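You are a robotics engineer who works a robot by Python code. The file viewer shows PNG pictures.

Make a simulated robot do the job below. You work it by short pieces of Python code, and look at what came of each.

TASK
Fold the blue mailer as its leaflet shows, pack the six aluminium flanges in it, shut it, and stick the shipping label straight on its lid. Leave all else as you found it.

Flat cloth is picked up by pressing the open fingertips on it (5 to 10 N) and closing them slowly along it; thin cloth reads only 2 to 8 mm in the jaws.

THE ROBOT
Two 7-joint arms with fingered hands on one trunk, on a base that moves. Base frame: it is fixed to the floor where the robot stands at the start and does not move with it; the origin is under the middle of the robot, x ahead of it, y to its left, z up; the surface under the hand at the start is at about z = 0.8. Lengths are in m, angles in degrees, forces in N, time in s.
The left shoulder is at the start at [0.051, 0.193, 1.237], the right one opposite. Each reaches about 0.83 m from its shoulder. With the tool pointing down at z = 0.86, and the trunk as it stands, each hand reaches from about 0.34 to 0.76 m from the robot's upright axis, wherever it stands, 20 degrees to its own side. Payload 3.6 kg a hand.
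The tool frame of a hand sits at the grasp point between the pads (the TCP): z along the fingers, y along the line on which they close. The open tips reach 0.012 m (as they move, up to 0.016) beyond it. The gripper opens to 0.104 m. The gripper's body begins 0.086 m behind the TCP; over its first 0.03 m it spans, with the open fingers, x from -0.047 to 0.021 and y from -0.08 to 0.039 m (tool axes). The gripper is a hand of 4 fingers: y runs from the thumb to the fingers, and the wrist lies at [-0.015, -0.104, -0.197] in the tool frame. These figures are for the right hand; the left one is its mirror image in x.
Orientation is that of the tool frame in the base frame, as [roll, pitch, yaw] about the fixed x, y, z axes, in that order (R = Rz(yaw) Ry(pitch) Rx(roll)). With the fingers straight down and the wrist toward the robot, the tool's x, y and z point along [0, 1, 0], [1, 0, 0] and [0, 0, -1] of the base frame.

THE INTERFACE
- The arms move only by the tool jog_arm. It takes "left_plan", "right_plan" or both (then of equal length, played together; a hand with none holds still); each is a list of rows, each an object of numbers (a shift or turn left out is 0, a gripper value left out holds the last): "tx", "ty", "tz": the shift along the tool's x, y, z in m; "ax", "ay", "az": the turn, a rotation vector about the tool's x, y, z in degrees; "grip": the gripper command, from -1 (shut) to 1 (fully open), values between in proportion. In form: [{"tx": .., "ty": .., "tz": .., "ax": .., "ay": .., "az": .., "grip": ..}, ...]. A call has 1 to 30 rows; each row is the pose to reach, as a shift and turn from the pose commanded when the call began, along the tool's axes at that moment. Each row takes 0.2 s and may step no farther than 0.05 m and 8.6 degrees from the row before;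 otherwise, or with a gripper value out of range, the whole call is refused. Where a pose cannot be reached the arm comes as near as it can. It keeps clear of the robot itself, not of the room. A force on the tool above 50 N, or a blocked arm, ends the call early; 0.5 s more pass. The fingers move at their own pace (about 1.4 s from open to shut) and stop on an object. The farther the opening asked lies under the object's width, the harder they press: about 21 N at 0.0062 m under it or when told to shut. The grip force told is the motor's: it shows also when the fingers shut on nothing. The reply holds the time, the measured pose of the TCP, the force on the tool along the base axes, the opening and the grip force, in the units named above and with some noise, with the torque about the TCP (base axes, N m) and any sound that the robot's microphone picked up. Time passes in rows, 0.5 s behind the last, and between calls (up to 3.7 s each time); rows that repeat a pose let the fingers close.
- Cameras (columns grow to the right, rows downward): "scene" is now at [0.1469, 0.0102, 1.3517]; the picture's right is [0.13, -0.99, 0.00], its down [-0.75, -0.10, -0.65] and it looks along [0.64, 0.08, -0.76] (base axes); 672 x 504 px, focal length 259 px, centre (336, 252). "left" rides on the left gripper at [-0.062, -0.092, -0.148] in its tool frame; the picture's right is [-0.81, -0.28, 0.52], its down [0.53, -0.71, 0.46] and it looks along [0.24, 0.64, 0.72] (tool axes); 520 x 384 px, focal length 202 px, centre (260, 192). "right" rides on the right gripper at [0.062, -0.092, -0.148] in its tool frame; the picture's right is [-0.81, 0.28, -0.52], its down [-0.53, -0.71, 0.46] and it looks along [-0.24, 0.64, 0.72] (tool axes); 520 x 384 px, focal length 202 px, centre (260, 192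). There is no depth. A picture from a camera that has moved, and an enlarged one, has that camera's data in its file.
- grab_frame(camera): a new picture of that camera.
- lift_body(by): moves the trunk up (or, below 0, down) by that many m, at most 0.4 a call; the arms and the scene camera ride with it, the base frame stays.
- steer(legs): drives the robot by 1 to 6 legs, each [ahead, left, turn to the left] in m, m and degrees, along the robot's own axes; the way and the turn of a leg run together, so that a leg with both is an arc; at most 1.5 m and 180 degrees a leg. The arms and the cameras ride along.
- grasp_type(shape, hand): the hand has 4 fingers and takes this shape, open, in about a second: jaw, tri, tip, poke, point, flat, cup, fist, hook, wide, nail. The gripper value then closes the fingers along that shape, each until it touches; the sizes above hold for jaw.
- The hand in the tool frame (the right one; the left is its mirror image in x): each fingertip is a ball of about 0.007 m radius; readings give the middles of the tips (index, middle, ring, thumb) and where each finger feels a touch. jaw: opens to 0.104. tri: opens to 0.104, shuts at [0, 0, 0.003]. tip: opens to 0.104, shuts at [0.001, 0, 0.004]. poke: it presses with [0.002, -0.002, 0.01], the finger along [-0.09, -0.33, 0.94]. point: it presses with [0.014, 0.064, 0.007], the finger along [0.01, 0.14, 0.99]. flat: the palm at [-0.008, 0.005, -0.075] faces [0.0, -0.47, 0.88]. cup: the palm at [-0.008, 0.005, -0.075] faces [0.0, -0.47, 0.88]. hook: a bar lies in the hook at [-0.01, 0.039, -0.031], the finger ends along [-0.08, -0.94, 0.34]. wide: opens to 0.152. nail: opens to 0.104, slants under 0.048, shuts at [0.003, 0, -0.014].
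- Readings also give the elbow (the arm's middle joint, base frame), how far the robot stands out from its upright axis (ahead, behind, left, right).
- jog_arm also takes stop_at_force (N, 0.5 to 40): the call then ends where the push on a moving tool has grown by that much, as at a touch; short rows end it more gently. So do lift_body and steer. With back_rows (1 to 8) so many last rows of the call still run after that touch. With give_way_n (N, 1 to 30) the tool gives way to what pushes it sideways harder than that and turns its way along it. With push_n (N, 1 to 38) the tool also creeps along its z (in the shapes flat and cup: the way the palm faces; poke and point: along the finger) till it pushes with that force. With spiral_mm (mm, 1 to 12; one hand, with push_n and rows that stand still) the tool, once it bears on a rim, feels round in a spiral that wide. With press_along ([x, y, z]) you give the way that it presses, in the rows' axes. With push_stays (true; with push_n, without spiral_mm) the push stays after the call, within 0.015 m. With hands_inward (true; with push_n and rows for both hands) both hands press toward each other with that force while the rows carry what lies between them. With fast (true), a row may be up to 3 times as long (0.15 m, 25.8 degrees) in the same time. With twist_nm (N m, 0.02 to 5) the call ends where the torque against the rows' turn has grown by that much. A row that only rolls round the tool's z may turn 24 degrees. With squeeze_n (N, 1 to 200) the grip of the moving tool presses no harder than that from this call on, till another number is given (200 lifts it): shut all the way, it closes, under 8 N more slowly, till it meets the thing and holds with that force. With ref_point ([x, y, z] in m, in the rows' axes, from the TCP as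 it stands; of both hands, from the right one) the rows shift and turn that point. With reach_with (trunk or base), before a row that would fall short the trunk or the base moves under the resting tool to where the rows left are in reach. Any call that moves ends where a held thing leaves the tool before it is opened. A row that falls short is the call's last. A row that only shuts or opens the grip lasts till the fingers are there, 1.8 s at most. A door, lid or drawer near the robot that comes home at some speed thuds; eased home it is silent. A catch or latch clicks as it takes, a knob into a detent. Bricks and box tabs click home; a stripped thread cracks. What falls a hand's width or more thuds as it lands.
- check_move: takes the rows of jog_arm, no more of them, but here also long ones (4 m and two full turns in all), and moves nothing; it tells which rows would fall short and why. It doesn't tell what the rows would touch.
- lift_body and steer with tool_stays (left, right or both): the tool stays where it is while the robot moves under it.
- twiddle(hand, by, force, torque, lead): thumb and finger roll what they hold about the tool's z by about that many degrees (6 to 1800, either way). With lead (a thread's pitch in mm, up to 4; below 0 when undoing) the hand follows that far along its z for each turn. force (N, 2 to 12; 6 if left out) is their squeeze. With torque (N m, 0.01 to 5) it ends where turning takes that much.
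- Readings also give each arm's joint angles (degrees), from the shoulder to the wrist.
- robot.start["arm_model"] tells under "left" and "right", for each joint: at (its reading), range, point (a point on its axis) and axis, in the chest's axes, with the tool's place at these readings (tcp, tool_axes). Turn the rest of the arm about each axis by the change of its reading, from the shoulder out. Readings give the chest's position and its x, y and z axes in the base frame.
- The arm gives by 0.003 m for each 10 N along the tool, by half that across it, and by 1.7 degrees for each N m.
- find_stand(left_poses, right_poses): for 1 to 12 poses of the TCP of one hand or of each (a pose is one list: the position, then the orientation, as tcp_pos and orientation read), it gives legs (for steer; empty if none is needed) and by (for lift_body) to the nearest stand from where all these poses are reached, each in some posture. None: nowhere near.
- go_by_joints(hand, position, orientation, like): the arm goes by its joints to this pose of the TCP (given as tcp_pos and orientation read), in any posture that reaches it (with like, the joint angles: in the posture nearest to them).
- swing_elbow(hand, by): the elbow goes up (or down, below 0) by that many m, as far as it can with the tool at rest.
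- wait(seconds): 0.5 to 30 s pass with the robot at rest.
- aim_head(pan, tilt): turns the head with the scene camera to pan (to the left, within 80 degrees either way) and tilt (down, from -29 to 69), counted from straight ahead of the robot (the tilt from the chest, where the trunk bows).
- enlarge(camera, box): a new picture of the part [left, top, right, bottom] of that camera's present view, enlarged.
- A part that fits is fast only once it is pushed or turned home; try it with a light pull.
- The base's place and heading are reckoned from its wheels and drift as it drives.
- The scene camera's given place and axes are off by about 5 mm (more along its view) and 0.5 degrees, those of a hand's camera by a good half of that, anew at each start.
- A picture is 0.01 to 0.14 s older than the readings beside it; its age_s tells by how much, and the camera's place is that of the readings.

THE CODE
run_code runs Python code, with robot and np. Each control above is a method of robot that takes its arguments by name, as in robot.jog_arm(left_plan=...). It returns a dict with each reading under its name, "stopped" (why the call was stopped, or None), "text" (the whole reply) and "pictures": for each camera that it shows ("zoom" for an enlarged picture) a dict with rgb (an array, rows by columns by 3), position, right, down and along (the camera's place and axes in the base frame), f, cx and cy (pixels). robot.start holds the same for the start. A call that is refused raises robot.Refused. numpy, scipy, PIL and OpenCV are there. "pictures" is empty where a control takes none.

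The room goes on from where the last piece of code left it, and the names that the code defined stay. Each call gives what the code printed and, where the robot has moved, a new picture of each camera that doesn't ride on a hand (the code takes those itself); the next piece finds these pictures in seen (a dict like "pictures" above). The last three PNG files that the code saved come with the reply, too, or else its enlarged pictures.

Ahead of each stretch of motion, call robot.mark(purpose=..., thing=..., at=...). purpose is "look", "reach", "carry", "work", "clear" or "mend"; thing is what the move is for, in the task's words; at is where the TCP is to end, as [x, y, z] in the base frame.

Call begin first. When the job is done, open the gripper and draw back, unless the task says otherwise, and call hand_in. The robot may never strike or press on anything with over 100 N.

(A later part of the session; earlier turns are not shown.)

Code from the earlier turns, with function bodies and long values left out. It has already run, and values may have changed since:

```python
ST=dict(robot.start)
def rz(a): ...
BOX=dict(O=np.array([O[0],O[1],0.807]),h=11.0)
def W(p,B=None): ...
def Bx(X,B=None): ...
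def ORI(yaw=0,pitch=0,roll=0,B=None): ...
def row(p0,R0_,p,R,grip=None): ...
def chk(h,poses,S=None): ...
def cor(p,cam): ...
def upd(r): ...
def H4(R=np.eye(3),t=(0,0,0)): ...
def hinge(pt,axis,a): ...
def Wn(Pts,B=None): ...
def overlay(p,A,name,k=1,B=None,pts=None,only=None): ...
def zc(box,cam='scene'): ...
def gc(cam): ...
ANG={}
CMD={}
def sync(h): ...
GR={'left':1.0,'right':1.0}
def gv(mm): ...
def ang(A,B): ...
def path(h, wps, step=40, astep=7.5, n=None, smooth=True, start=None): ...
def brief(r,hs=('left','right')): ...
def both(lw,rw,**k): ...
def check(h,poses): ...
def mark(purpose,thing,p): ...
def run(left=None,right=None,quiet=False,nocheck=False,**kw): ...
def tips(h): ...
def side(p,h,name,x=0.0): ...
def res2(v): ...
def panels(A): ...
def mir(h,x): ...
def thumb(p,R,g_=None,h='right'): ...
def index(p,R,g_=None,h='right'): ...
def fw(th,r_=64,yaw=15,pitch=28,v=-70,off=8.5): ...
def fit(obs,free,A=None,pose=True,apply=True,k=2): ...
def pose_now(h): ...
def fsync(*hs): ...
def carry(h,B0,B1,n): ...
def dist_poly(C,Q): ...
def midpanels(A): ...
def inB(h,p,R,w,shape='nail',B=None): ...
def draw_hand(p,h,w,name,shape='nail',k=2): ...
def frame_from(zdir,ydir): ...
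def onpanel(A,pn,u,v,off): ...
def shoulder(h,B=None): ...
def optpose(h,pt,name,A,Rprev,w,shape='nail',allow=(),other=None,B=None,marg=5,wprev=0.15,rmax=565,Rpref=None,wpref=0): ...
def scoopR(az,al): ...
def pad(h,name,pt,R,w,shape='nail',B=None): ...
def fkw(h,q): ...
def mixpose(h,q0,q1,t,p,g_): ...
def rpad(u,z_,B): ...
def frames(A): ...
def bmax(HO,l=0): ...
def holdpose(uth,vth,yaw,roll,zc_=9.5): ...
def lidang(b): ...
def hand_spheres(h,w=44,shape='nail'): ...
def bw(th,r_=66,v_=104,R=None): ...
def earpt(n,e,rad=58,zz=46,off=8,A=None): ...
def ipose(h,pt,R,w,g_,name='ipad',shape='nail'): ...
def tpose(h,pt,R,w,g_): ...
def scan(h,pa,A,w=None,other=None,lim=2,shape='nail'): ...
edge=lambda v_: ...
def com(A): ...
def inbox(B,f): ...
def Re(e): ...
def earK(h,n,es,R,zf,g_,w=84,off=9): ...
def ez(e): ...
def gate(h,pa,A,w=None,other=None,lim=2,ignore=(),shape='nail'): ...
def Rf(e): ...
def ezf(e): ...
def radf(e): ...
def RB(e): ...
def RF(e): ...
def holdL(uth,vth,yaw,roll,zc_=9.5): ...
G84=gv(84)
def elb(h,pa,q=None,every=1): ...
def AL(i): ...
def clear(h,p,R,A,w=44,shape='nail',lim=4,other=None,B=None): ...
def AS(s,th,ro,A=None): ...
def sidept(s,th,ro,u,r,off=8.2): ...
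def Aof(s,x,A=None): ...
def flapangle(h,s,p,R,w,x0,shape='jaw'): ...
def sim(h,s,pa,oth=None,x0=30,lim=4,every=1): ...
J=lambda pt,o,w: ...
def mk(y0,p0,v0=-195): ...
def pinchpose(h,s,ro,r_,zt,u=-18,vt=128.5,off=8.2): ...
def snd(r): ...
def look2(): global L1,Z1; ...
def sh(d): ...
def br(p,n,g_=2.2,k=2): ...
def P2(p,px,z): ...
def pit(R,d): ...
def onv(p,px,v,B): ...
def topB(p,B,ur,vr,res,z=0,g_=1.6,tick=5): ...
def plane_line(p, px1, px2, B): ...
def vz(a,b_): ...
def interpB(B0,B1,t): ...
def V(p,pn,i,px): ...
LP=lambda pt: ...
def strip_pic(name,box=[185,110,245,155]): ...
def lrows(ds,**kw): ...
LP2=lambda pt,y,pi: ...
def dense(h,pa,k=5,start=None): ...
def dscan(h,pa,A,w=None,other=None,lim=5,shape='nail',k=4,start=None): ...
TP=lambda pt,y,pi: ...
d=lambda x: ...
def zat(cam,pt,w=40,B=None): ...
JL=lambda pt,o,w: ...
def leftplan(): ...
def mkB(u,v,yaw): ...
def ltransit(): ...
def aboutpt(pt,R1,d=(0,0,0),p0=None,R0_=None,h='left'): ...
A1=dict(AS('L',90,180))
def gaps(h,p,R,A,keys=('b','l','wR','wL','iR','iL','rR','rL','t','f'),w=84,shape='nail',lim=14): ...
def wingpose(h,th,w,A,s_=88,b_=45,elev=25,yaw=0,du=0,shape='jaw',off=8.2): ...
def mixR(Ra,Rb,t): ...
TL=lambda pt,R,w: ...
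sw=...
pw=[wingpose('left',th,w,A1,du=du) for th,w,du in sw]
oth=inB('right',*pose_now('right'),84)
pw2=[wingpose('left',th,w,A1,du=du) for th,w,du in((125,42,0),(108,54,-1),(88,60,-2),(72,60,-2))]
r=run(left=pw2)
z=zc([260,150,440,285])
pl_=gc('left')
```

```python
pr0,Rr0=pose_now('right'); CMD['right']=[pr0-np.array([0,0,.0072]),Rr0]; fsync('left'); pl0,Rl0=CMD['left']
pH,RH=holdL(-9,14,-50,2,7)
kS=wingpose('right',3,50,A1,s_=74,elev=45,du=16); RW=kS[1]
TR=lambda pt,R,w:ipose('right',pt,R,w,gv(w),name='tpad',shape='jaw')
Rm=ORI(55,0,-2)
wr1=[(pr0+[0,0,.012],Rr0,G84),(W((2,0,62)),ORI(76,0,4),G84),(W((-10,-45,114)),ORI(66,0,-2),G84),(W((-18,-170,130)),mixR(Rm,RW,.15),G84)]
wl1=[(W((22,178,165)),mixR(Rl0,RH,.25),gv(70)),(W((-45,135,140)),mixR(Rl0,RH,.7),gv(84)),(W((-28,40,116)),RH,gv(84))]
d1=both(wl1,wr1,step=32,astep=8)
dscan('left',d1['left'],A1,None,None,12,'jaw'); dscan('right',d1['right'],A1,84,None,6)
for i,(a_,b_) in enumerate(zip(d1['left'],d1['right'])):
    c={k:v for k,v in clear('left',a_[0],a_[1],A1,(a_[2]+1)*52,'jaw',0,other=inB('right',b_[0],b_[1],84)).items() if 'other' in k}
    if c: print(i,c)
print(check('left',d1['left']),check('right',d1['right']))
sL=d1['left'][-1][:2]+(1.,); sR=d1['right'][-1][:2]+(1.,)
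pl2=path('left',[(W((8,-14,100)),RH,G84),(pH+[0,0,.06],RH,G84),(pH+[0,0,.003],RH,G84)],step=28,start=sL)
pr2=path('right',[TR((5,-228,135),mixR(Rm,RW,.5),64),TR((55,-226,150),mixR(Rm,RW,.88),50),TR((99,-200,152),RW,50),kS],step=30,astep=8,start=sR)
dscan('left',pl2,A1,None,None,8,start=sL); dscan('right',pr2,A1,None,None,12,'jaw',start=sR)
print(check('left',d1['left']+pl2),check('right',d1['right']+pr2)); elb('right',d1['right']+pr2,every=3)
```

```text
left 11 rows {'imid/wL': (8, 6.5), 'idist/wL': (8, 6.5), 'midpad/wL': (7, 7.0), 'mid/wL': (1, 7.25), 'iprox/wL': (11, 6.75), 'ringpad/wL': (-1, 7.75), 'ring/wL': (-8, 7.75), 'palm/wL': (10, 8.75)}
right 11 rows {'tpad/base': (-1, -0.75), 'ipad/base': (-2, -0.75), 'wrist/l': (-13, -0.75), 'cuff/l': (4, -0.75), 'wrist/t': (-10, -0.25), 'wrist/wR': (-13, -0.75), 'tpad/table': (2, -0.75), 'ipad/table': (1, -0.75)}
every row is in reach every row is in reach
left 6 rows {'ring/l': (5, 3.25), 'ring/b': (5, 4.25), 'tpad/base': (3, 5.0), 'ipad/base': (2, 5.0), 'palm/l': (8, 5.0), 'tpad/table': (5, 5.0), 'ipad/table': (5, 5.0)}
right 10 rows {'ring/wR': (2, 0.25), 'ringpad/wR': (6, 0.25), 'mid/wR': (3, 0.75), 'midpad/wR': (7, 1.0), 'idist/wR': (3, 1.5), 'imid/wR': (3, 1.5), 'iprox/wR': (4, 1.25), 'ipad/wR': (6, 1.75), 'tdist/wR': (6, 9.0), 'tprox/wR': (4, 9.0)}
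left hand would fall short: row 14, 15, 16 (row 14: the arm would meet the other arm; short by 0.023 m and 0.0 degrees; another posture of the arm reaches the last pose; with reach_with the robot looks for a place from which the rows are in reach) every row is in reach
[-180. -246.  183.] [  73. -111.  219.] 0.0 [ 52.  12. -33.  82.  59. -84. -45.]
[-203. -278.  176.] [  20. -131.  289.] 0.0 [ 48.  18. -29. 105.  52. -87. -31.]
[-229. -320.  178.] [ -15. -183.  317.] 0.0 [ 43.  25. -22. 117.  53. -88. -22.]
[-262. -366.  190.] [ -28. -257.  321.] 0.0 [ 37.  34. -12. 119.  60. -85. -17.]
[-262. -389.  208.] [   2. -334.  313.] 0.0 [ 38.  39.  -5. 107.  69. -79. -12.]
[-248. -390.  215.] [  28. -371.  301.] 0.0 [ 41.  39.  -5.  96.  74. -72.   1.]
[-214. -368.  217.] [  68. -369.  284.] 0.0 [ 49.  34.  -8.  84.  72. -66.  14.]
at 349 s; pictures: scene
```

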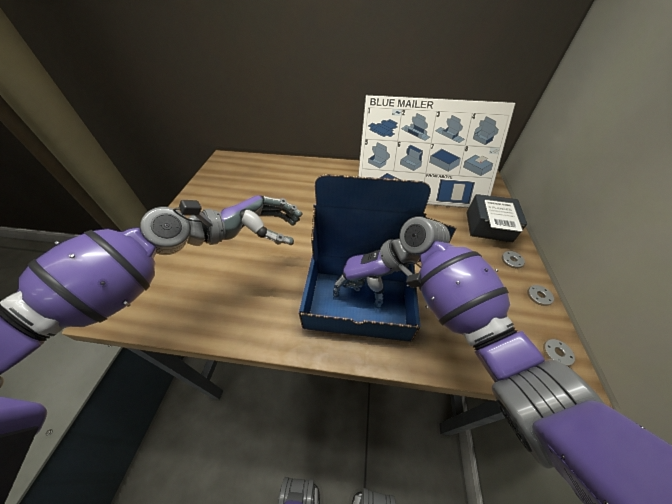

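```python
wr1=[(pr0+[0,0,.012],Rr0,G84),(W((0,0,62)),ORI(76,0,4),G84),(W((-12,-45,114)),ORI(66,0,-2),G84),(W((-26,-190,130)),mixR(Rm,RW,.15),G84)]
wl1=[(W((15,184,165)),mixR(Rl0,RH,.25),gv(70)),(W((-62,135,135)),mixR(Rl0,RH,.7),gv(84)),(W((-36,30,116)),RH,gv(84))]
d1=both(wl1,wr1,step=32,astep=8)
res=dscan('left',d1['left'],A1,None,None,12,'jaw'); assert not res or min(v[0] for v in res.values())>=4
sL=d1['left'][-1][:2]+(1.,); sR=d1['right'][-1][:2]+(1.,)
print(clear('left',*sL[:2],A1,104,'nail',10),clear('right',*sR[:2],A1,104,'jaw',10))
mark('reach','right wing of the lid',kS[0])
r=run(**d1); snd(r); print(ST['stands out'])
r=upd(robot.grasp_type(shape='nail',hand='left')); r=upd(robot.grasp_type(shape='jaw',hand='right')); GR['left']=GR['right']=1.0; fsync('left','right')
z=zc([220,150,510,368]); overlay(z,A1,'/tmp/z.png',2); pl_=gc('left'); br(pl_,'/tmp/l.png',2.5,2)
q=zat('left',(0,-110,0),130); br(q,'/tmp/q.png',3,2)
```

```text
left 11 rows {'ring/wL': (6, 7.5)}
{} {}
  > left joints allow a turn about the tool's z of: [210.0, -90.0]
  > right joints allow a turn about the tool's z of: [130.0, -180.0]
  > stops so far: 2, the hardest at 62 N
left B [-36.4  31.  115.7] F [-0.1  0.1 -0.2] w 0.0832 gf 0.0 err [-0.4  1.  -0.3] 0.1 elb [-211.  368.  233.] {}
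right B [ -25.8 -193.9  124.5] F [-0.2  0.1  0. ] w 0.0836 gf 0.1 err [ 0.2 -3.9 -5.5] 0.7 elb [-332. -365.  192.] {}
SOUND: []
[0.483, 0.26, 0.433, 0.45]
at 356 s; pictures: scene, z.png, l.png, q.png
```

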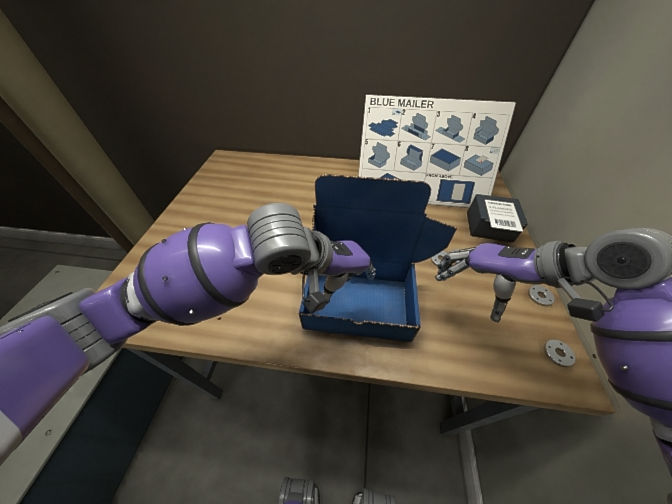

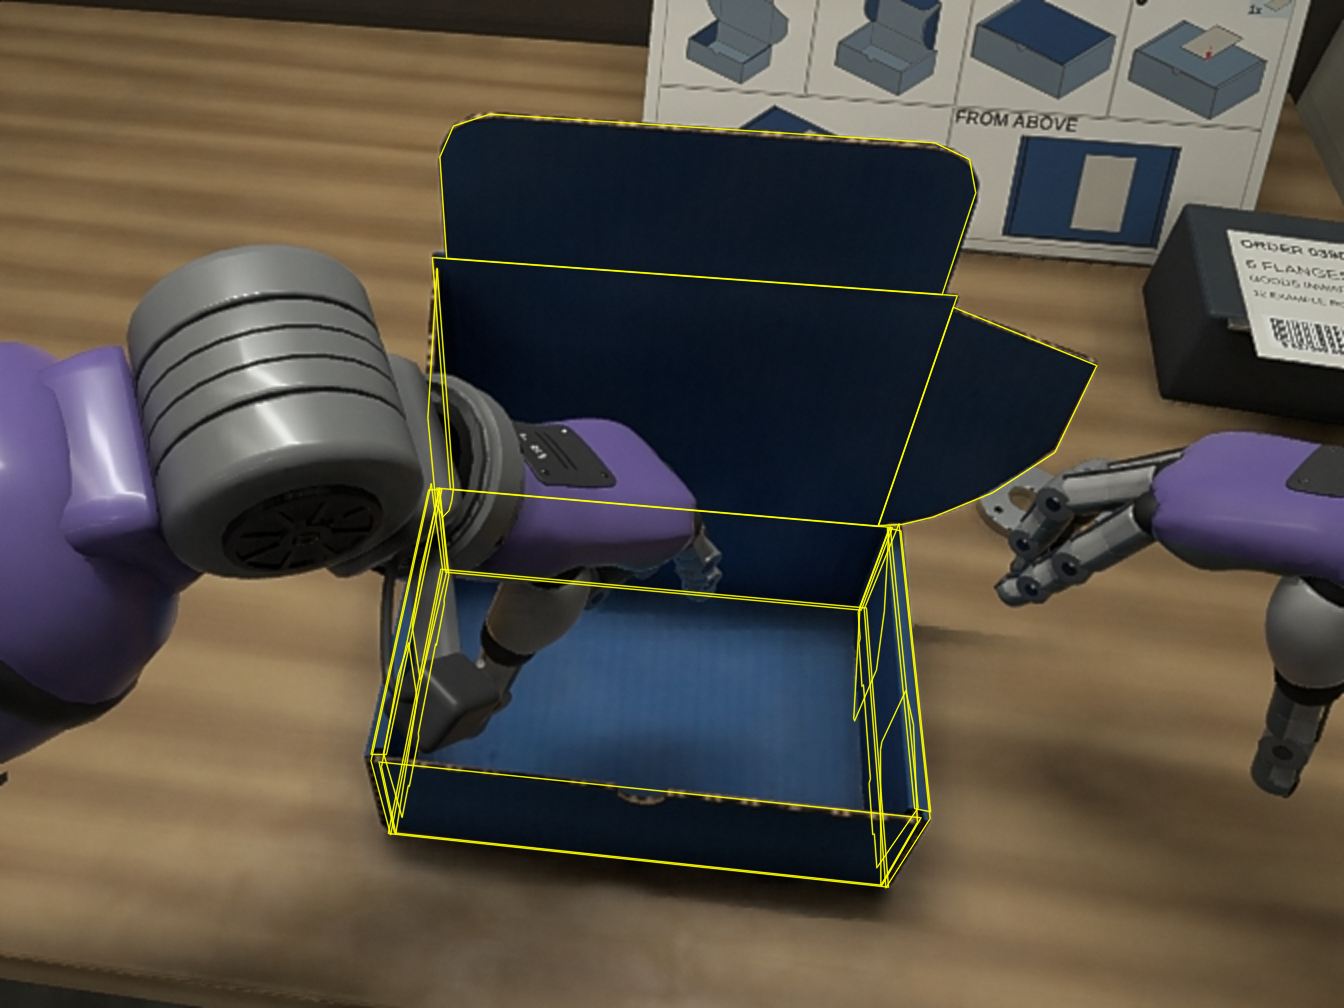

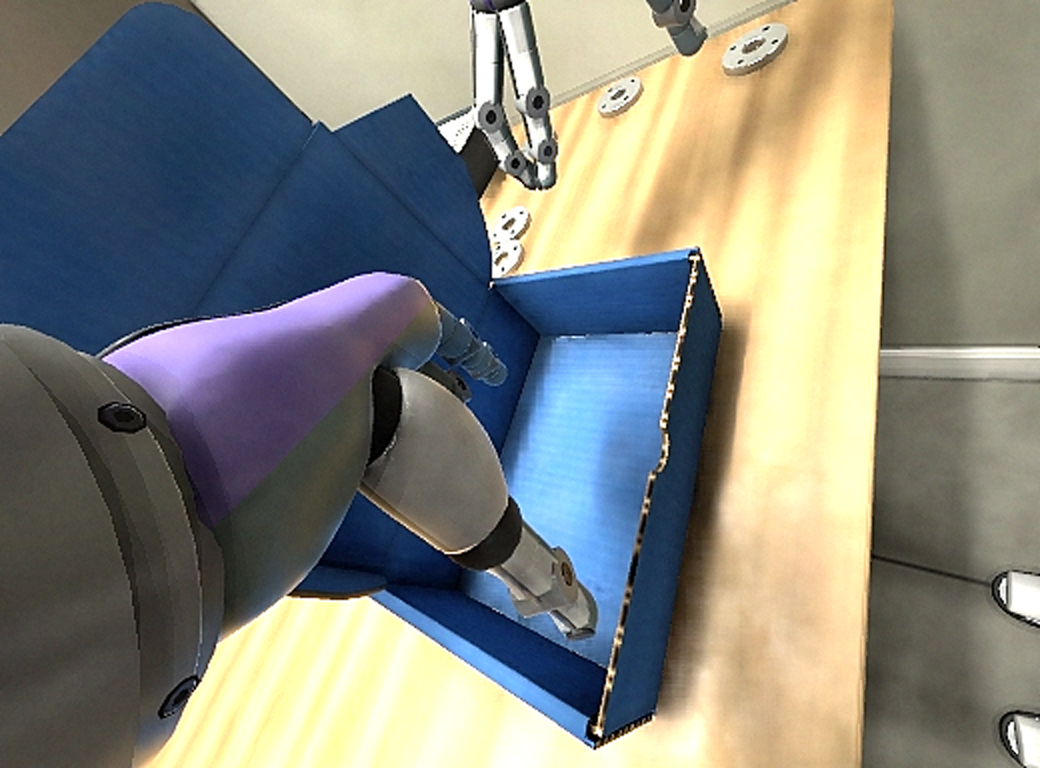

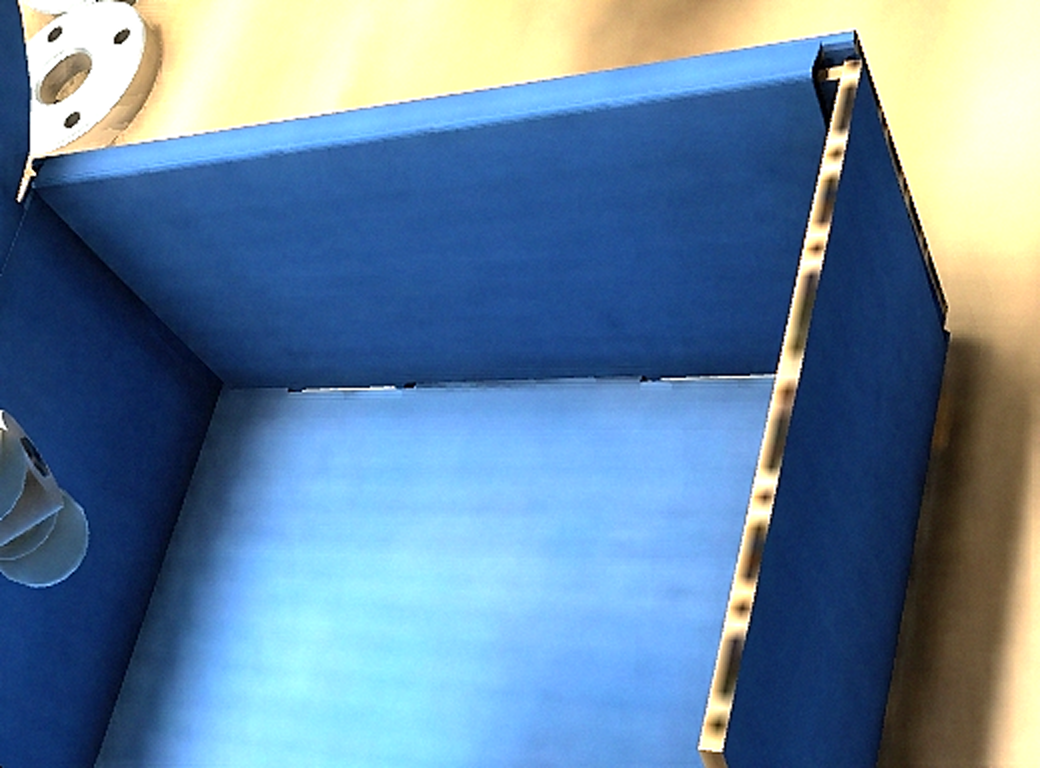

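```python
pl2=path('left',[(W((6,-16,100)),RH,G84),(pH+[0,0,.06],RH,G84),(pH+[0,0,.003],RH,G84)],step=28)
pr2=path('right',[TR((0,-246,135),mixR(Rm,RW,.5),64),TR((55,-232,150),mixR(Rm,RW,.88),50),TR((100,-202,152),RW,50),kS],step=30,astep=8)
dscan('left',pl2,A1,None,None,6); res=dscan('right',pr2,A1,None,None,12,'jaw'); assert min(v[0] for v in res.values())>=3
print(len(pl2),len(pr2))
r=run(left=pl2[:5],right=pr2[:5]); print(ST['stands out'],ST['right_joint angles'])
if ST['stands out'][3]<0.485:
    r=run(left=pl2[5:],right=pr2[5:]); print(ST['stands out'],ST['right_joint angles'])
    dn=(CMD['left'][1].T@np.array([0,0,-1.])).tolist()
    mark('work','floor of the blue mailer',pH)
    r=run(left=[(pH,RH,G84)]*5,push_n=26,push_stays=True,press_along=dn,nocheck=True); print(np.round(Bx(tips('left')),1)[[0,3]],np.round(Bx(tips('right')),1)[[0,3]])
    z=zc([220,150,510,368]); overlay(z,A1,'/tmp/z.png',2,pts=tips('right')); q=zat('left',(-20,-110,0),90); br(q,'/tmp/q.png',3,2)
```

```text
left 6 rows {'ring/l': (5, 3.25), 'ring/b': (5, 4.25), 'tpad/base': (3, 5.0), 'ipad/base': (2, 5.0), 'tpad/table': (5, 5.0), 'ipad/table': (5, 5.0)}
right 10 rows {'tdist/wR': (6, 9.0), 'tprox/wR': (4, 9.0)}
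6 10
  > left joints allow a turn about the tool's z of: [120.0, -120.0]
  > right joints allow a turn about the tool's z of: [180.0, -90.0]
  > stops so far: 2, the hardest at 62 N
left B [ 24.  -21.1  39.1] F [ 0.4 -0.2  0.3] w 0.0847 gf 0.0 err [ 0.3  2.5 -1.5] 0.3 elb [-195.  303.  209.] {}
right B [  63.4 -233.9  150. ] F [ 0.2 -0.2  0.1] w 0.052 gf 0.0 err [ 0.7 -1.3  0.5] 0.4 elb [-285. -343.  192.] {}
[0.588, 0.26, 0.365, 0.463] [41.1, 31.2, 5.4, 94.9, 68.4, -81.7, -3.2]
  > left joints allow a turn about the tool's z of: [110.0, -120.0]
  > right joints allow a turn about the tool's z of: [130.0, -80.0]
  > stops so far: 2, the hardest at 62 N
left B [ 24.1 -21.8  12.5] F [-0.   0.7  0.4] w 0.0847 gf 0.0 err [ 0.4  1.7 -0.7] 0.4 elb [-200.  305.  202.] {}
right B [ 132.8 -157.1  151.3] F [ 1.1 -0.5  0.2] w 0.0496 gf 0.1 err [-0.8 -0.9  1.1] 0.3 elb [-242. -282.  185.] {}
[0.65, 0.26, 0.364, 0.393] [48.0, 19.0, 0.9, 87.7, 56.3, -74.0, 16.2]
  > left joints allow a turn about the tool's z of: [110.0, -120.0]
  > stops so far: 2, the hardest at 62 N
left B [ 25.4 -23.3  11.1] F [-3.   4.9 27.4] w 0.0847 gf 0.0 err [-0.6  0.7  8.2] 0.0 elb [-198.  299.  203.] {'mean force': [-3.18, 2.25, 24.56], 'touch': [[-0.0032, 0.0532, 0.0102], None, None, [-0.0034, -0.0578, 0.0106]]}
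[[ 56.1 -59.2   6.8]
 [ -8.3  16.8   7.4]] [[ 165.  -149.   151. ]
 [  99.2 -154.5  148.1]]
at 363 s; pictures: scene, z.png, q.png
```

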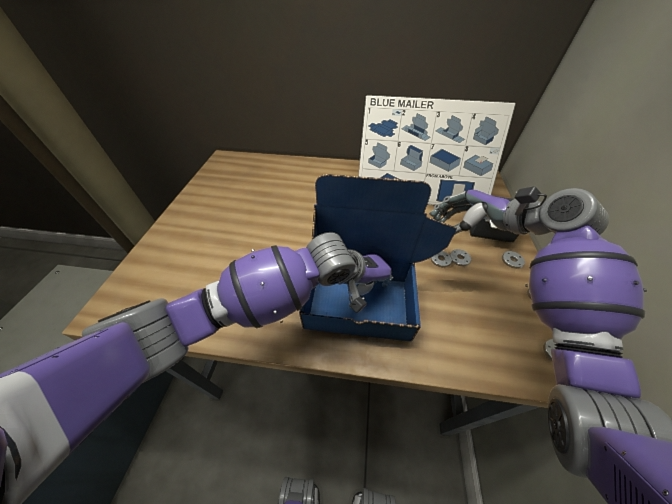

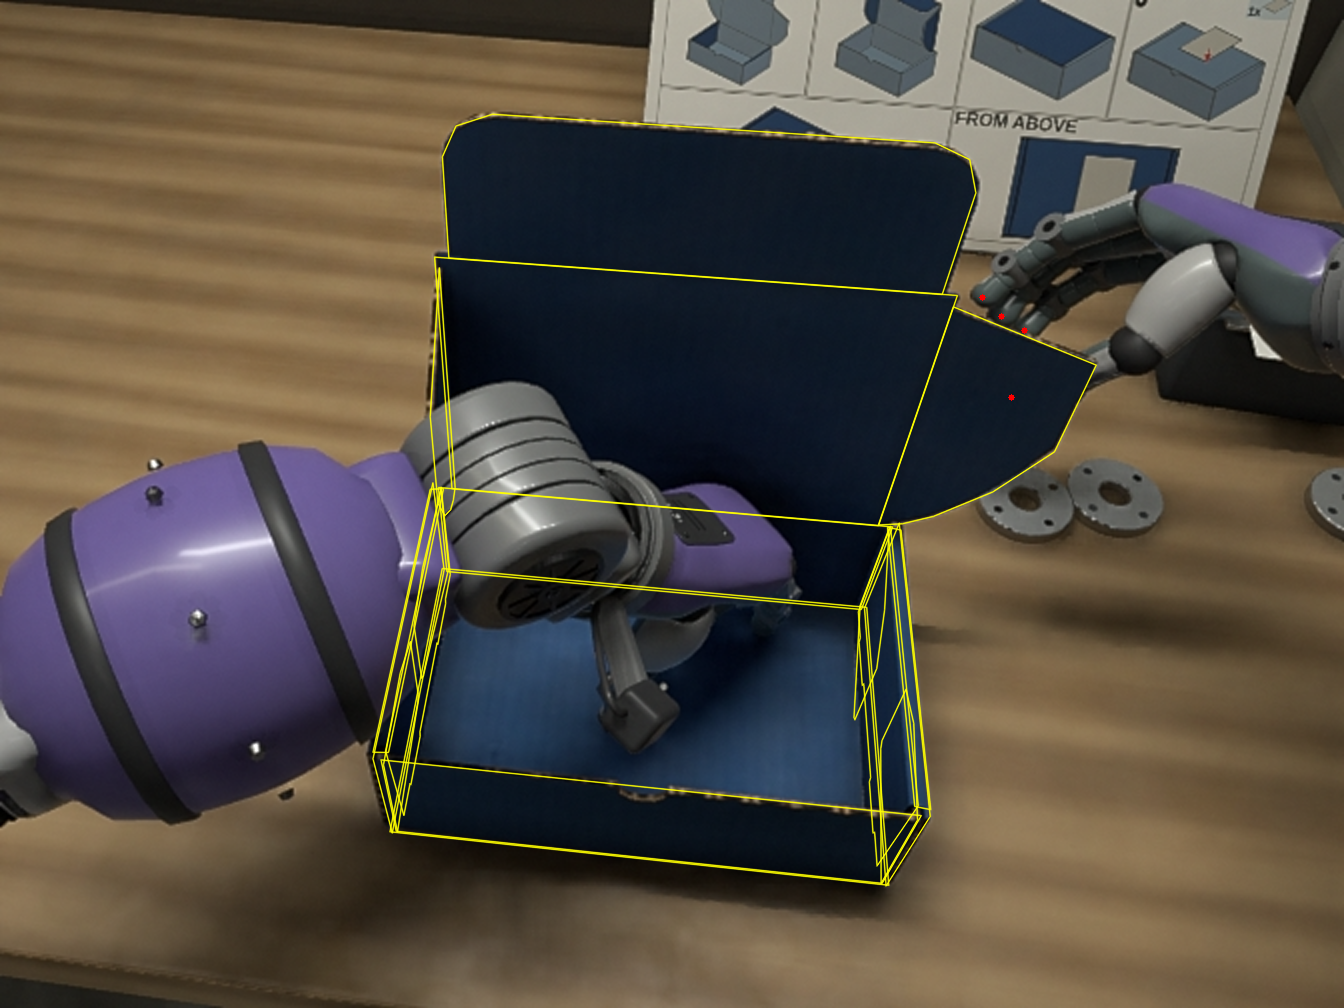

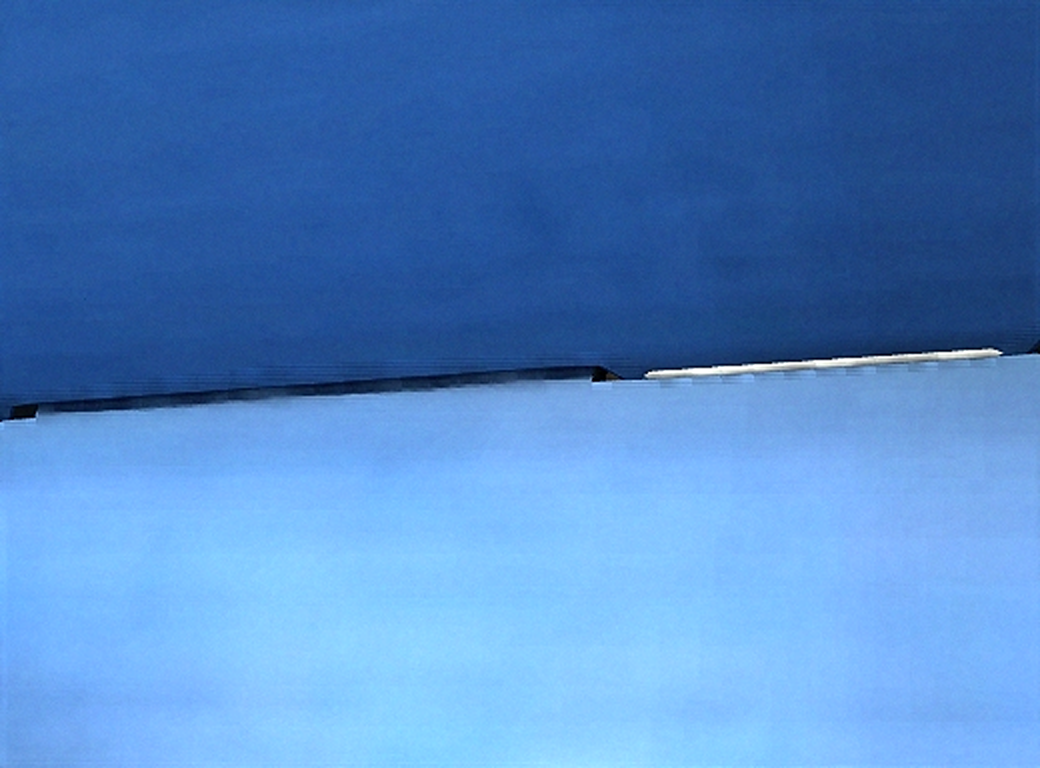

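```python
sw=[(8,50,7),(20,52,-2),(34,55,-7),(48,57,-10),(62,58,-10),(76,60,-9),(90,60,-7),(103,58,-4),(114,50,-2),(123,42,0),(129,35,0),(129,35,0)]
pw=[wingpose('right',th,w,A1,s_=74,elev=45,du=du) for th,w,du in sw]
oth=inB('left',*pose_now('left'),84)
for (th,w,du),k in zip(sw,pw): 
    c={a_:b_ for a_,b_ in clear('right',k[0],k[1],dict(A1,wR=th),w,'jaw',lim=4,other=oth).items() if not a_.endswith('/wR')}
    if c: print(th,c)
mark('work','right wing of the lid',pw[-1][0])
r=run(right=pw); snd(r); brief(r,['left']); print(np.round(Bx(tips('right')),1),ST['stands out'])
z=zc([330,160,510,295]); overlay(z,dict(A1,wR=130),'/tmp/z.png',2,pts=tips('right'),only=['l','wR','t','b']); pr_=gc('right'); overlay(pr_,dict(A1,wR=130),'/tmp/r.png',2,only=['l','wR','t','b'])
```

```text
129 {'midpad/l': 2, 'ringpad/l': 2, 'ipad/l': 1}
129 {'midpad/l': 2, 'ringpad/l': 2, 'ipad/l': 1}
  > right joints allow a turn about the tool's z of: [150.0, -180.0]
  > stops so far: 2, the hardest at 62 N
right B [ 65.8 -93.  153.6] F [-0.2 -5.2  0.8] w 0.0253 gf 2.2 err [ 2.  -4.8  2.2] 0.4 elb [-295. -258.  153.] {'touch': [[0.0056, 0.0121, 0.0044], None, [-0.0236, 0.0117, 0.0033], [0.0004, -0.0112, 0.0035]]}
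SOUND: []
  > right joints allow a turn about the tool's z of: [150.0, -180.0]
  > stops so far: 2, the hardest at 62 N
left B [ 25.7 -25.9  11.7] F [-2.  -0.6 27.5] w 0.0838 gf 4.1 err [-0.4 -1.9  8.8] 0.1 elb [-199.  298.  203.] {'touch': [[-0.0016, 0.049, 0.0112], None, None, [-0.0011, -0.0541, 0.0111]]}
[[  84.6  -86.5  156.1]
 [  85.7  -98.5  143. ]
 [  83.1 -111.8  134.4]
 [  50.8  -92.8  151.4]] [0.571, 0.26, 0.361, 0.35]
at 367 s; pictures: scene, z.png, r.png
```

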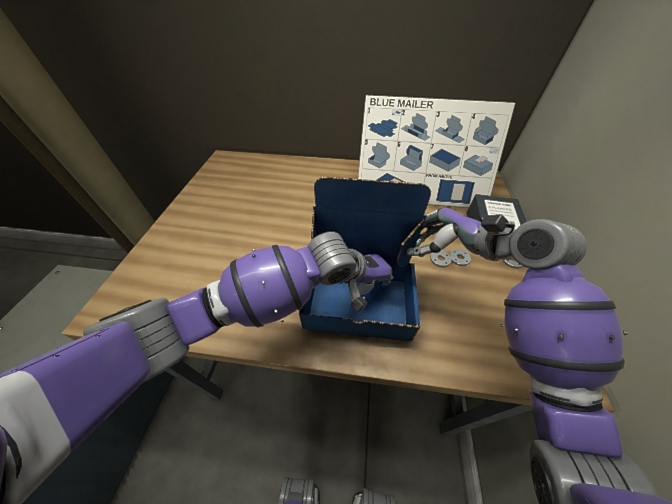

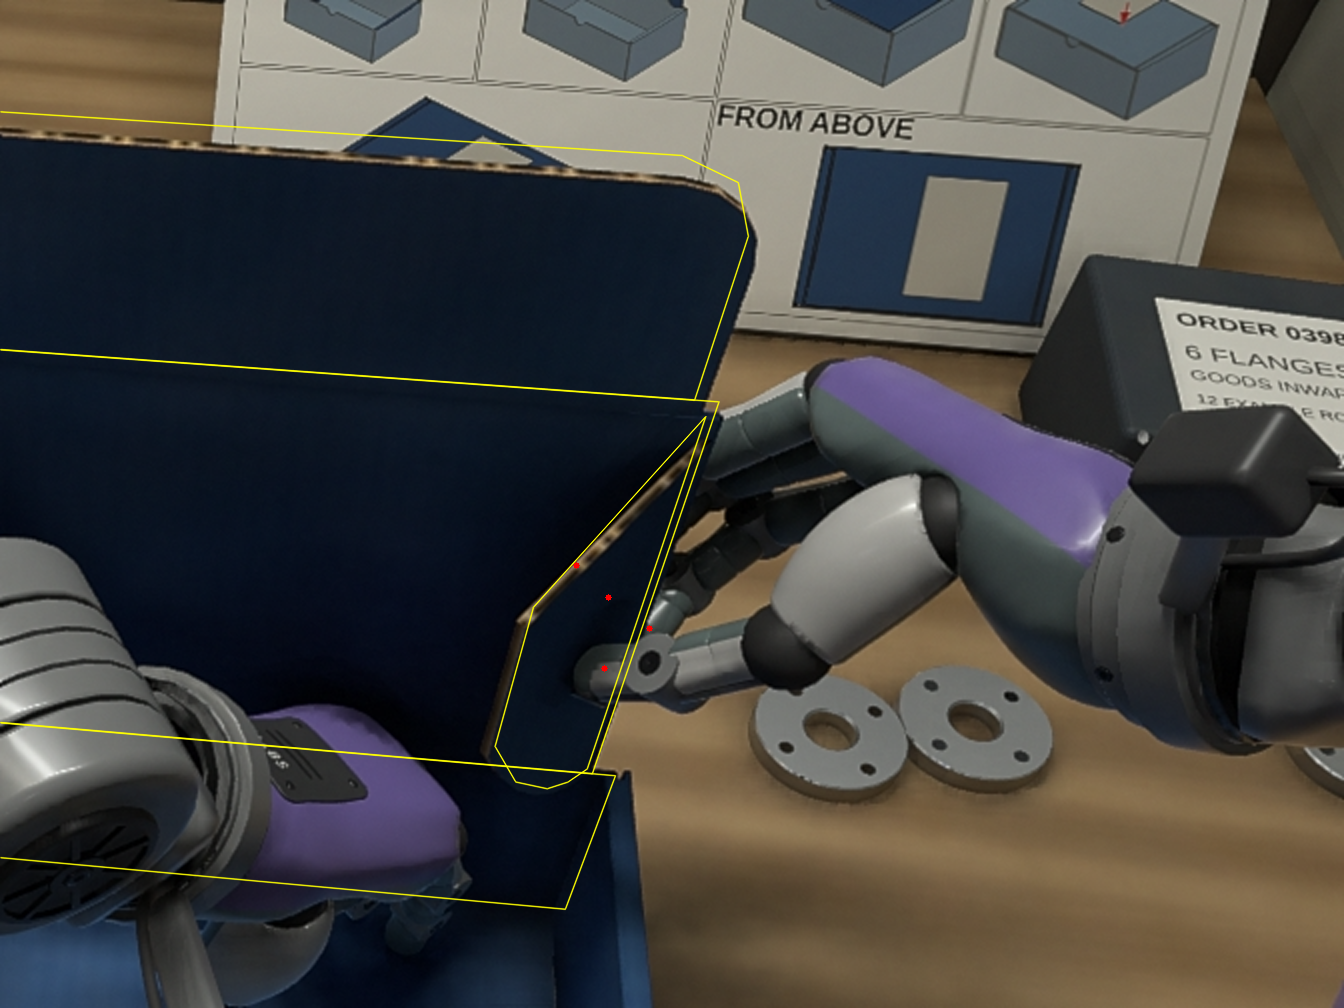

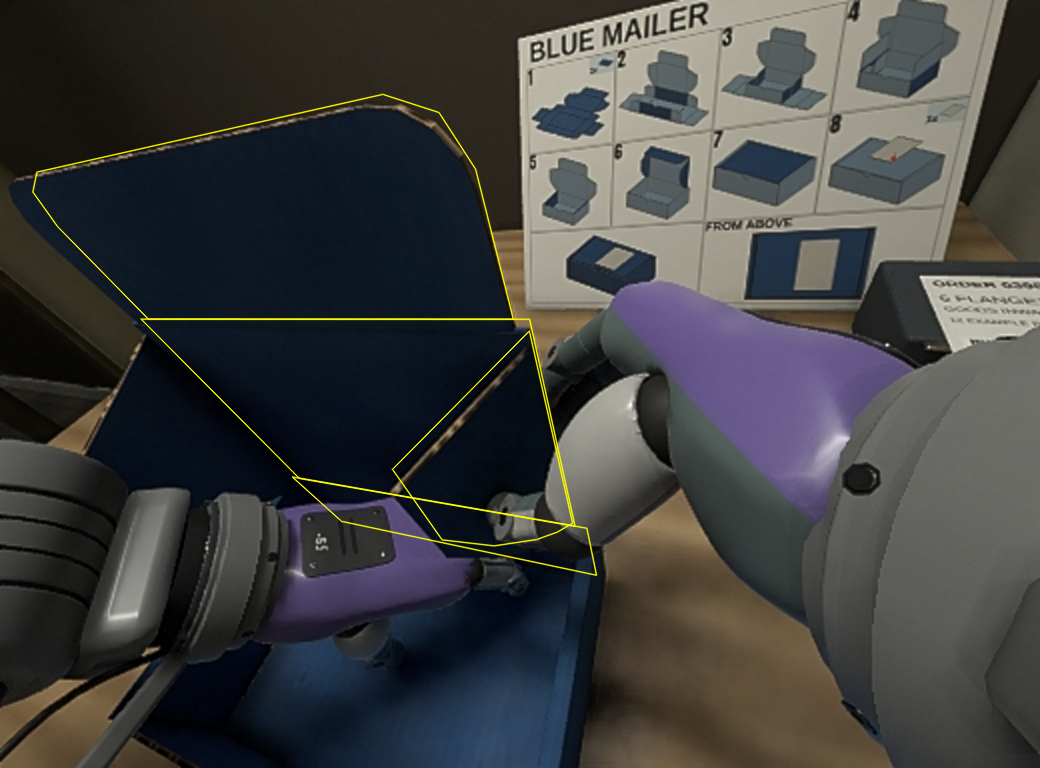

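```python
pw2=[wingpose('right',th,w,A1,s_=74,elev=45,du=du) for th,w,du in((120,46,-1),(104,56,-3),(86,60,-4),(70,60,-4))]
pw2.append((pw2[-1][0]+rz(BOX['h'])@np.array([-10,-16,0])/1000,pw2[-1][1],gv(56)))
mark('clear','right wing of the lid',pw2[-1][0])
r=run(right=pw2); snd(r); brief(r,['left'])
z=zc([280,160,480,345]); br(z,'/tmp/z.png',1.8,2); pr_=gc('right'); br(pr_,'/tmp/r.png',2,2)
```

```text
> right joints allow a turn about the tool's z of: [170.0, -120.0]
  > stops so far: 2, the hardest at 62 N
right B [  64.3 -150.1  152.6] F [ 0.7 -0.5  0.5] w 0.0556 gf 0.0 err [ 1.4 -0.4  1.2] 0.2 elb [-303. -293.  160.] {}
SOUND: []
  > right joints allow a turn about the tool's z of: [170.0, -120.0]
  > stops so far: 2, the hardest at 62 N
left B [ 25.9 -25.7  11.5] F [-0.6 -0.7 26. ] w 0.0819 gf 0.3 err [-0.1 -1.8  8.6] 0.4 elb [-199.  299.  206.] {'touch': [[-0.0015, 0.0486, 0.0107], None, None, [-0.0018, -0.0549, 0.0124]]}
at 369 s; pictures: scene, z.png, r.png
```

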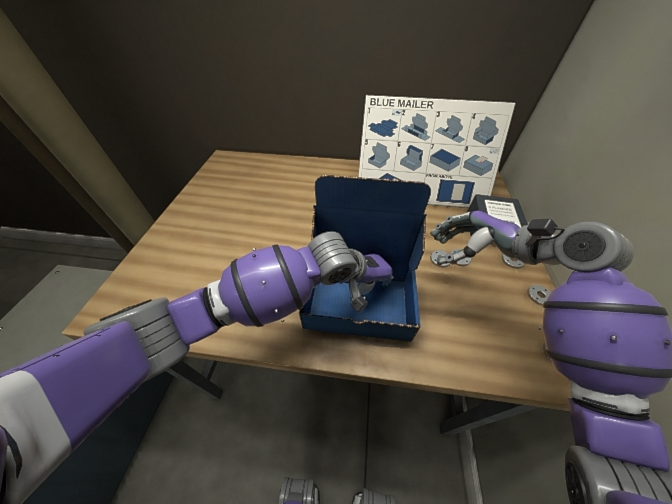

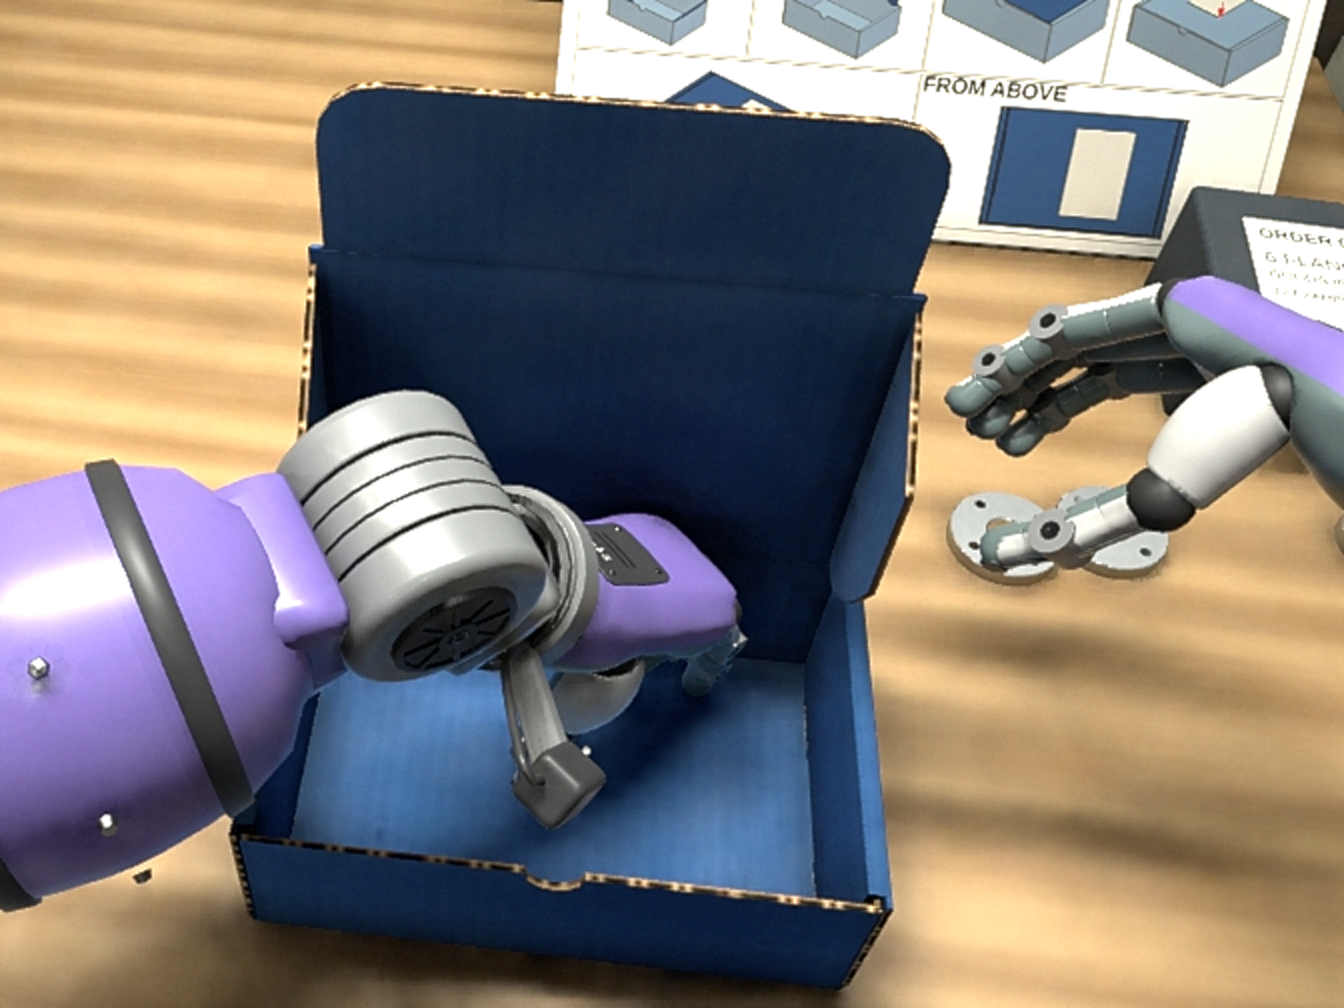

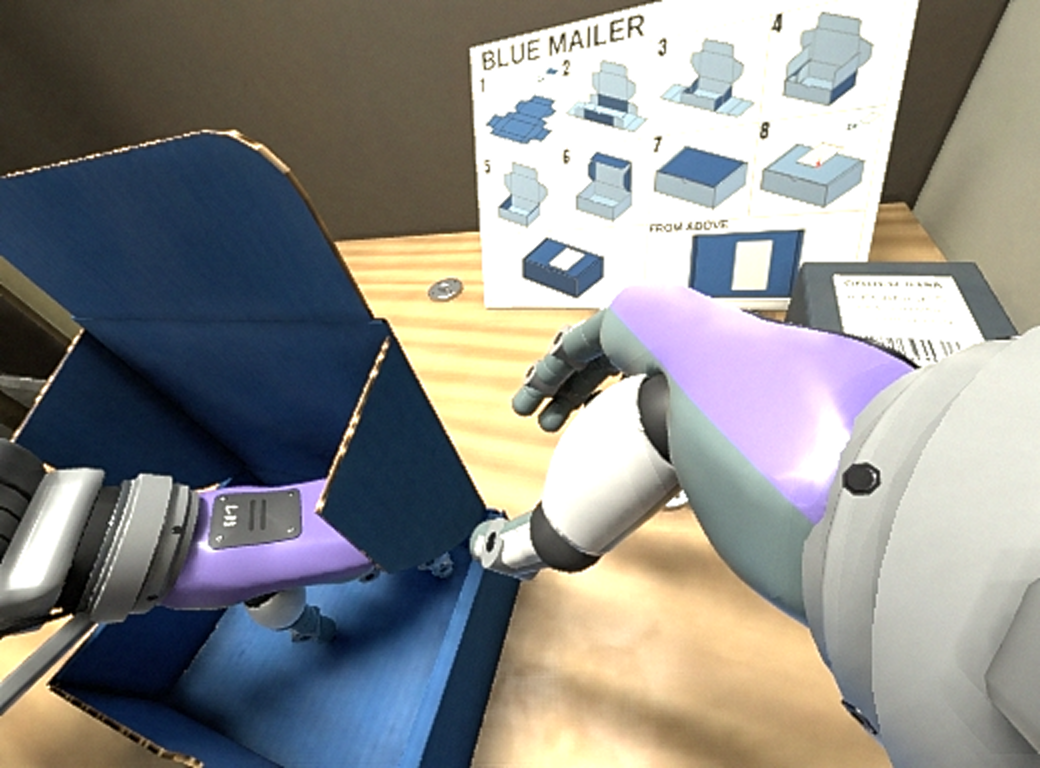

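```python
obs=[V(z,'wR',5,(909,494)),V(z,'wR',4,(873,592)),V(z,'wR',6,(920,312)),V(z,'l',1,(927,296)),V(z,'l',2,(309,246)),V(z,'f',2,(240,838)),V(z,'f',1,(880,909)),V(z,'sR',0,(846,985)),V(z,'sL',0,(251,916)),
     V(pr_,'wR',5,(319,512)),V(pr_,'wR',6,(387,338)),V(pr_,'l',1,(387,319)),V(pr_,'l',2,(75,317)),V(pr_,'f',2,(55,686))]
B,a=fit(obs,['l','wR'],A=A1,apply=False); BOX.update(B); A1.update(l=a['l'],wR=a['wR']); ANG.update(A1)
oth=inB('left',*pose_now('left'),84)
for o,w in(((90,-8,0),10),((75,-6,0),10),((90,-4,0),24),((70,-6,-3),20)):
    k=J((-42,-110.5,85),o,w); N,C,Rr=inB('right',k[0],k[1],w,'jaw')
    print(o,w,[C[N==n][0].round().tolist() for n in('ipad','midpad','ringpad','tpad','wrist')],clear('right',k[0],k[1],A1,w,'jaw',lim=9,other=oth),check('right',[k])[:40])
```

```text
shift [1.2 0.2 0. ] h 11.63 {'l': np.float64(-0.9), 'wR': np.float64(92.3)} res mm [ 1.   0.4  0.   0.4 -0.3 -0.3  0.5  1.2  0.6  1.1  1.6 -1.3 -0.1 -0.7 -2.9  1.9  2.8  1.9 -0.9 -2.   0.3 -2.7 -1.3  0.3 -0.8 -0.  -1.1 -2. ]
(90, -8, 0) 10 [[-42.0, -110.0, 85.0], [-25.0, -110.0, 86.0], [-8.0, -109.0, 90.0], [-37.0, -135.0, 89.0], [-21.0, -197.0, 300.0]] {'palm/wR': 5, 'midpad/sR': 6, 'ipad/sR': 5, 'midpad/rR': 1, 'ringpad/rR': 6, 'ipad/rR': 1, 'midpad/iR': 1, 'ringpad/iR': 6, 'ipad/iR': 1} every row is in reach
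(75, -6, 0) 10 [[-42.0, -111.0, 85.0], [-25.0, -114.0, 86.0], [-9.0, -118.0, 90.0], [-43.0, -135.0, 88.0], [-46.0, -207.0, 297.0]] {'palm/wR': 2, 'midpad/sR': 4, 'ringpad/sR': 7, 'ipad/sR': 5, 'midpad/rR': 1, 'ringpad/rR': 6, 'ipad/rR': 1, 'midpad/iR': 1, 'ringpad/iR': 7, 'ipad/iR': 1} every row is in reach
(90, -4, 0) 24 [[-42.0, -111.0, 85.0], [-25.0, -110.0, 86.0], [-8.0, -110.0, 90.0], [-37.0, -149.0, 88.0], [-21.0, -219.0, 294.0]] {'palm/wR': 4, 'midpad/sR': 6, 'ipad/sR': 5, 'midpad/rR': 1, 'ringpad/rR': 6, 'ipad/rR': 1, 'midpad/iR': 1, 'ringpad/iR': 6, 'ipad/iR': 1} every row is in reach
(70, -6, -3) 20 [[-42.0, -111.0, 85.0], [-26.0, -116.0, 87.0], [-10.0, -121.0, 92.0], [-49.0, -144.0, 90.0], [-66.0, -207.0, 298.0]] {'ring/wR': 9, 'palm/wR': 8, 'midpad/sR': 4, 'ringpad/sR': 9, 'ipad/sR': 5, 'midpad/rR': 2, 'ringpad/rR': 8, 'ipad/rR': 1, 'midpad/iR': 3, 'ipad/iR': 1} every row is in reach
at 369 s; pictures: scene
```

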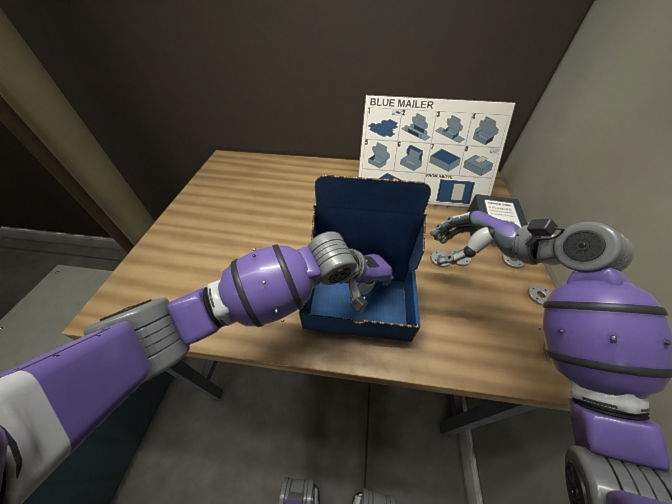

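```python
k=J((-31,-110.3,86),(-11,0,0),16); N,C,Rr=inB('right',k[0],k[1],16,'jaw'); print([C[N==n][0].round(1).tolist() for n in('ipad','midpad','ringpad','tpad','wrist')])
pr0,Rr0=CMD['right']
wp=[(W((20,-172,135)),mixR(Rr0,k[1],.35),gv(36)),(W((-36,-140,112)),mixR(Rr0,k[1],.85),gv(18)),(k[0]+[0,0,.010],k[1],gv(16)),k]
pa=path('right',wp,step=26)
res=dscan('right',pa,A1,None,oth,9,'jaw'); print(check('right',pa))
assert min(v[0] for n,v in res.items() if n.split('/')[1] not in('rR','iR','sR'))>=4
q0=zat('left',(-20,-110,0),90)
mark('reach','right inner wall of the blue mailer',k[0])
r=run(right=pa); print(np.round(Bx(tips('right')),1),ST['stands out'])
q=zat('left',(-40,-112,80),110); overlay(q,A1,'/tmp/q.png',2,only=['rR'],pts=tips('right'))
z=zat('scene',(-40,-112,80),60); overlay(z,A1,'/tmp/z.png',1,only=['rR'],pts=tips('right'))
pr_=zat('right',(-50,-112,80),90); overlay(pr_,A1,'/tmp/r.png',2,only=['rR'],pts=tips('right'))
```

```text
[[-31.0, -110.3, 86.0], [-33.8, -127.1, 87.0], [-37.0, -143.8, 91.2], [-62.0, -109.4, 86.8], [-151.6, -108.2, 287.0]]
right 7 rows {'ipad/sR': (6, 6.0), 'tpad/rR': (2, 6.0), 'ipad/rR': (2, 6.0), 'tpad/iR': (2, 6.0), 'ipad/iR': (2, 6.0), 'midpad/sR': (6, 6.0), 'tpad/sR': (7, 6.0), 'midpad/rR': (6, 6.0)}
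every row is in reach
Traceback (most recent call last):
  File "code227", line 6, in <module>
    assert min(v[0] for n,v in res.items() if n.split('/')[1] not in('rR','iR','sR'))>=4
           ~~~^^^^^^^^^^^^^^^^^^^^^^^^^^^^^^^^^^^^^^^^^^^^^^^^^^^^^^^^^^^^^^^^^^^^^^^
ValueError: min() iterable argument is empty
at 369 s; pictures: scene
```

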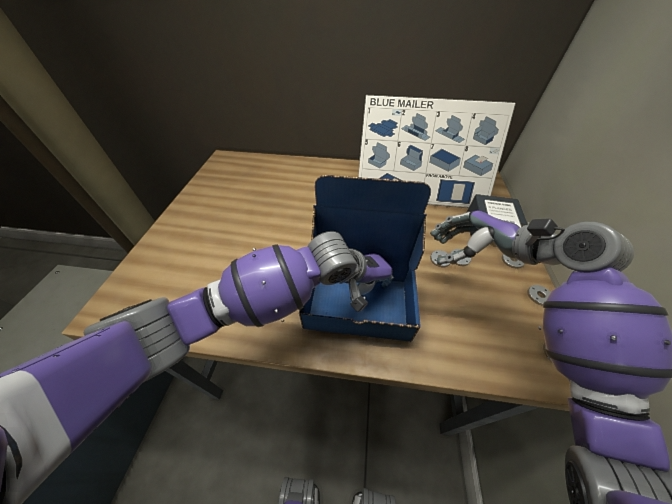

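```python
q0=zat('left',(-20,-110,0),90)
mark('reach','right inner wall of the blue mailer',k[0])
r=run(right=pa); print(np.round(Bx(tips('right')),1),ST['stands out'])
q=zat('left',(-40,-112,80),110); overlay(q,A1,'/tmp/q.png',2,only=['rR'],pts=tips('right'))
pr_=zat('right',(-50,-112,80),90); overlay(pr_,A1,'/tmp/r.png',2,only=['rR'],pts=tips('right'))
```

```text
> right joints allow a turn about the tool's z of: [50.0, -260.0]
  > stops so far: 2, the hardest at 62 N
right B [ -45.9 -113.1   90.2] F [ 0.2  0.8 -0.1] w 0.017 gf 0.1 err [0.8 0.2 0.2] 0.4 elb [-335. -276.  143.] {}
[[ -30.5 -110.1   85.8]
 [ -33.8 -126.7   85.9]
 [ -34.8 -143.5   89.6]
 [ -60.8 -110.2   86.6]] [0.527, 0.26, 0.361, 0.352]
at 371 s; pictures: scene, q.png, r.png
```

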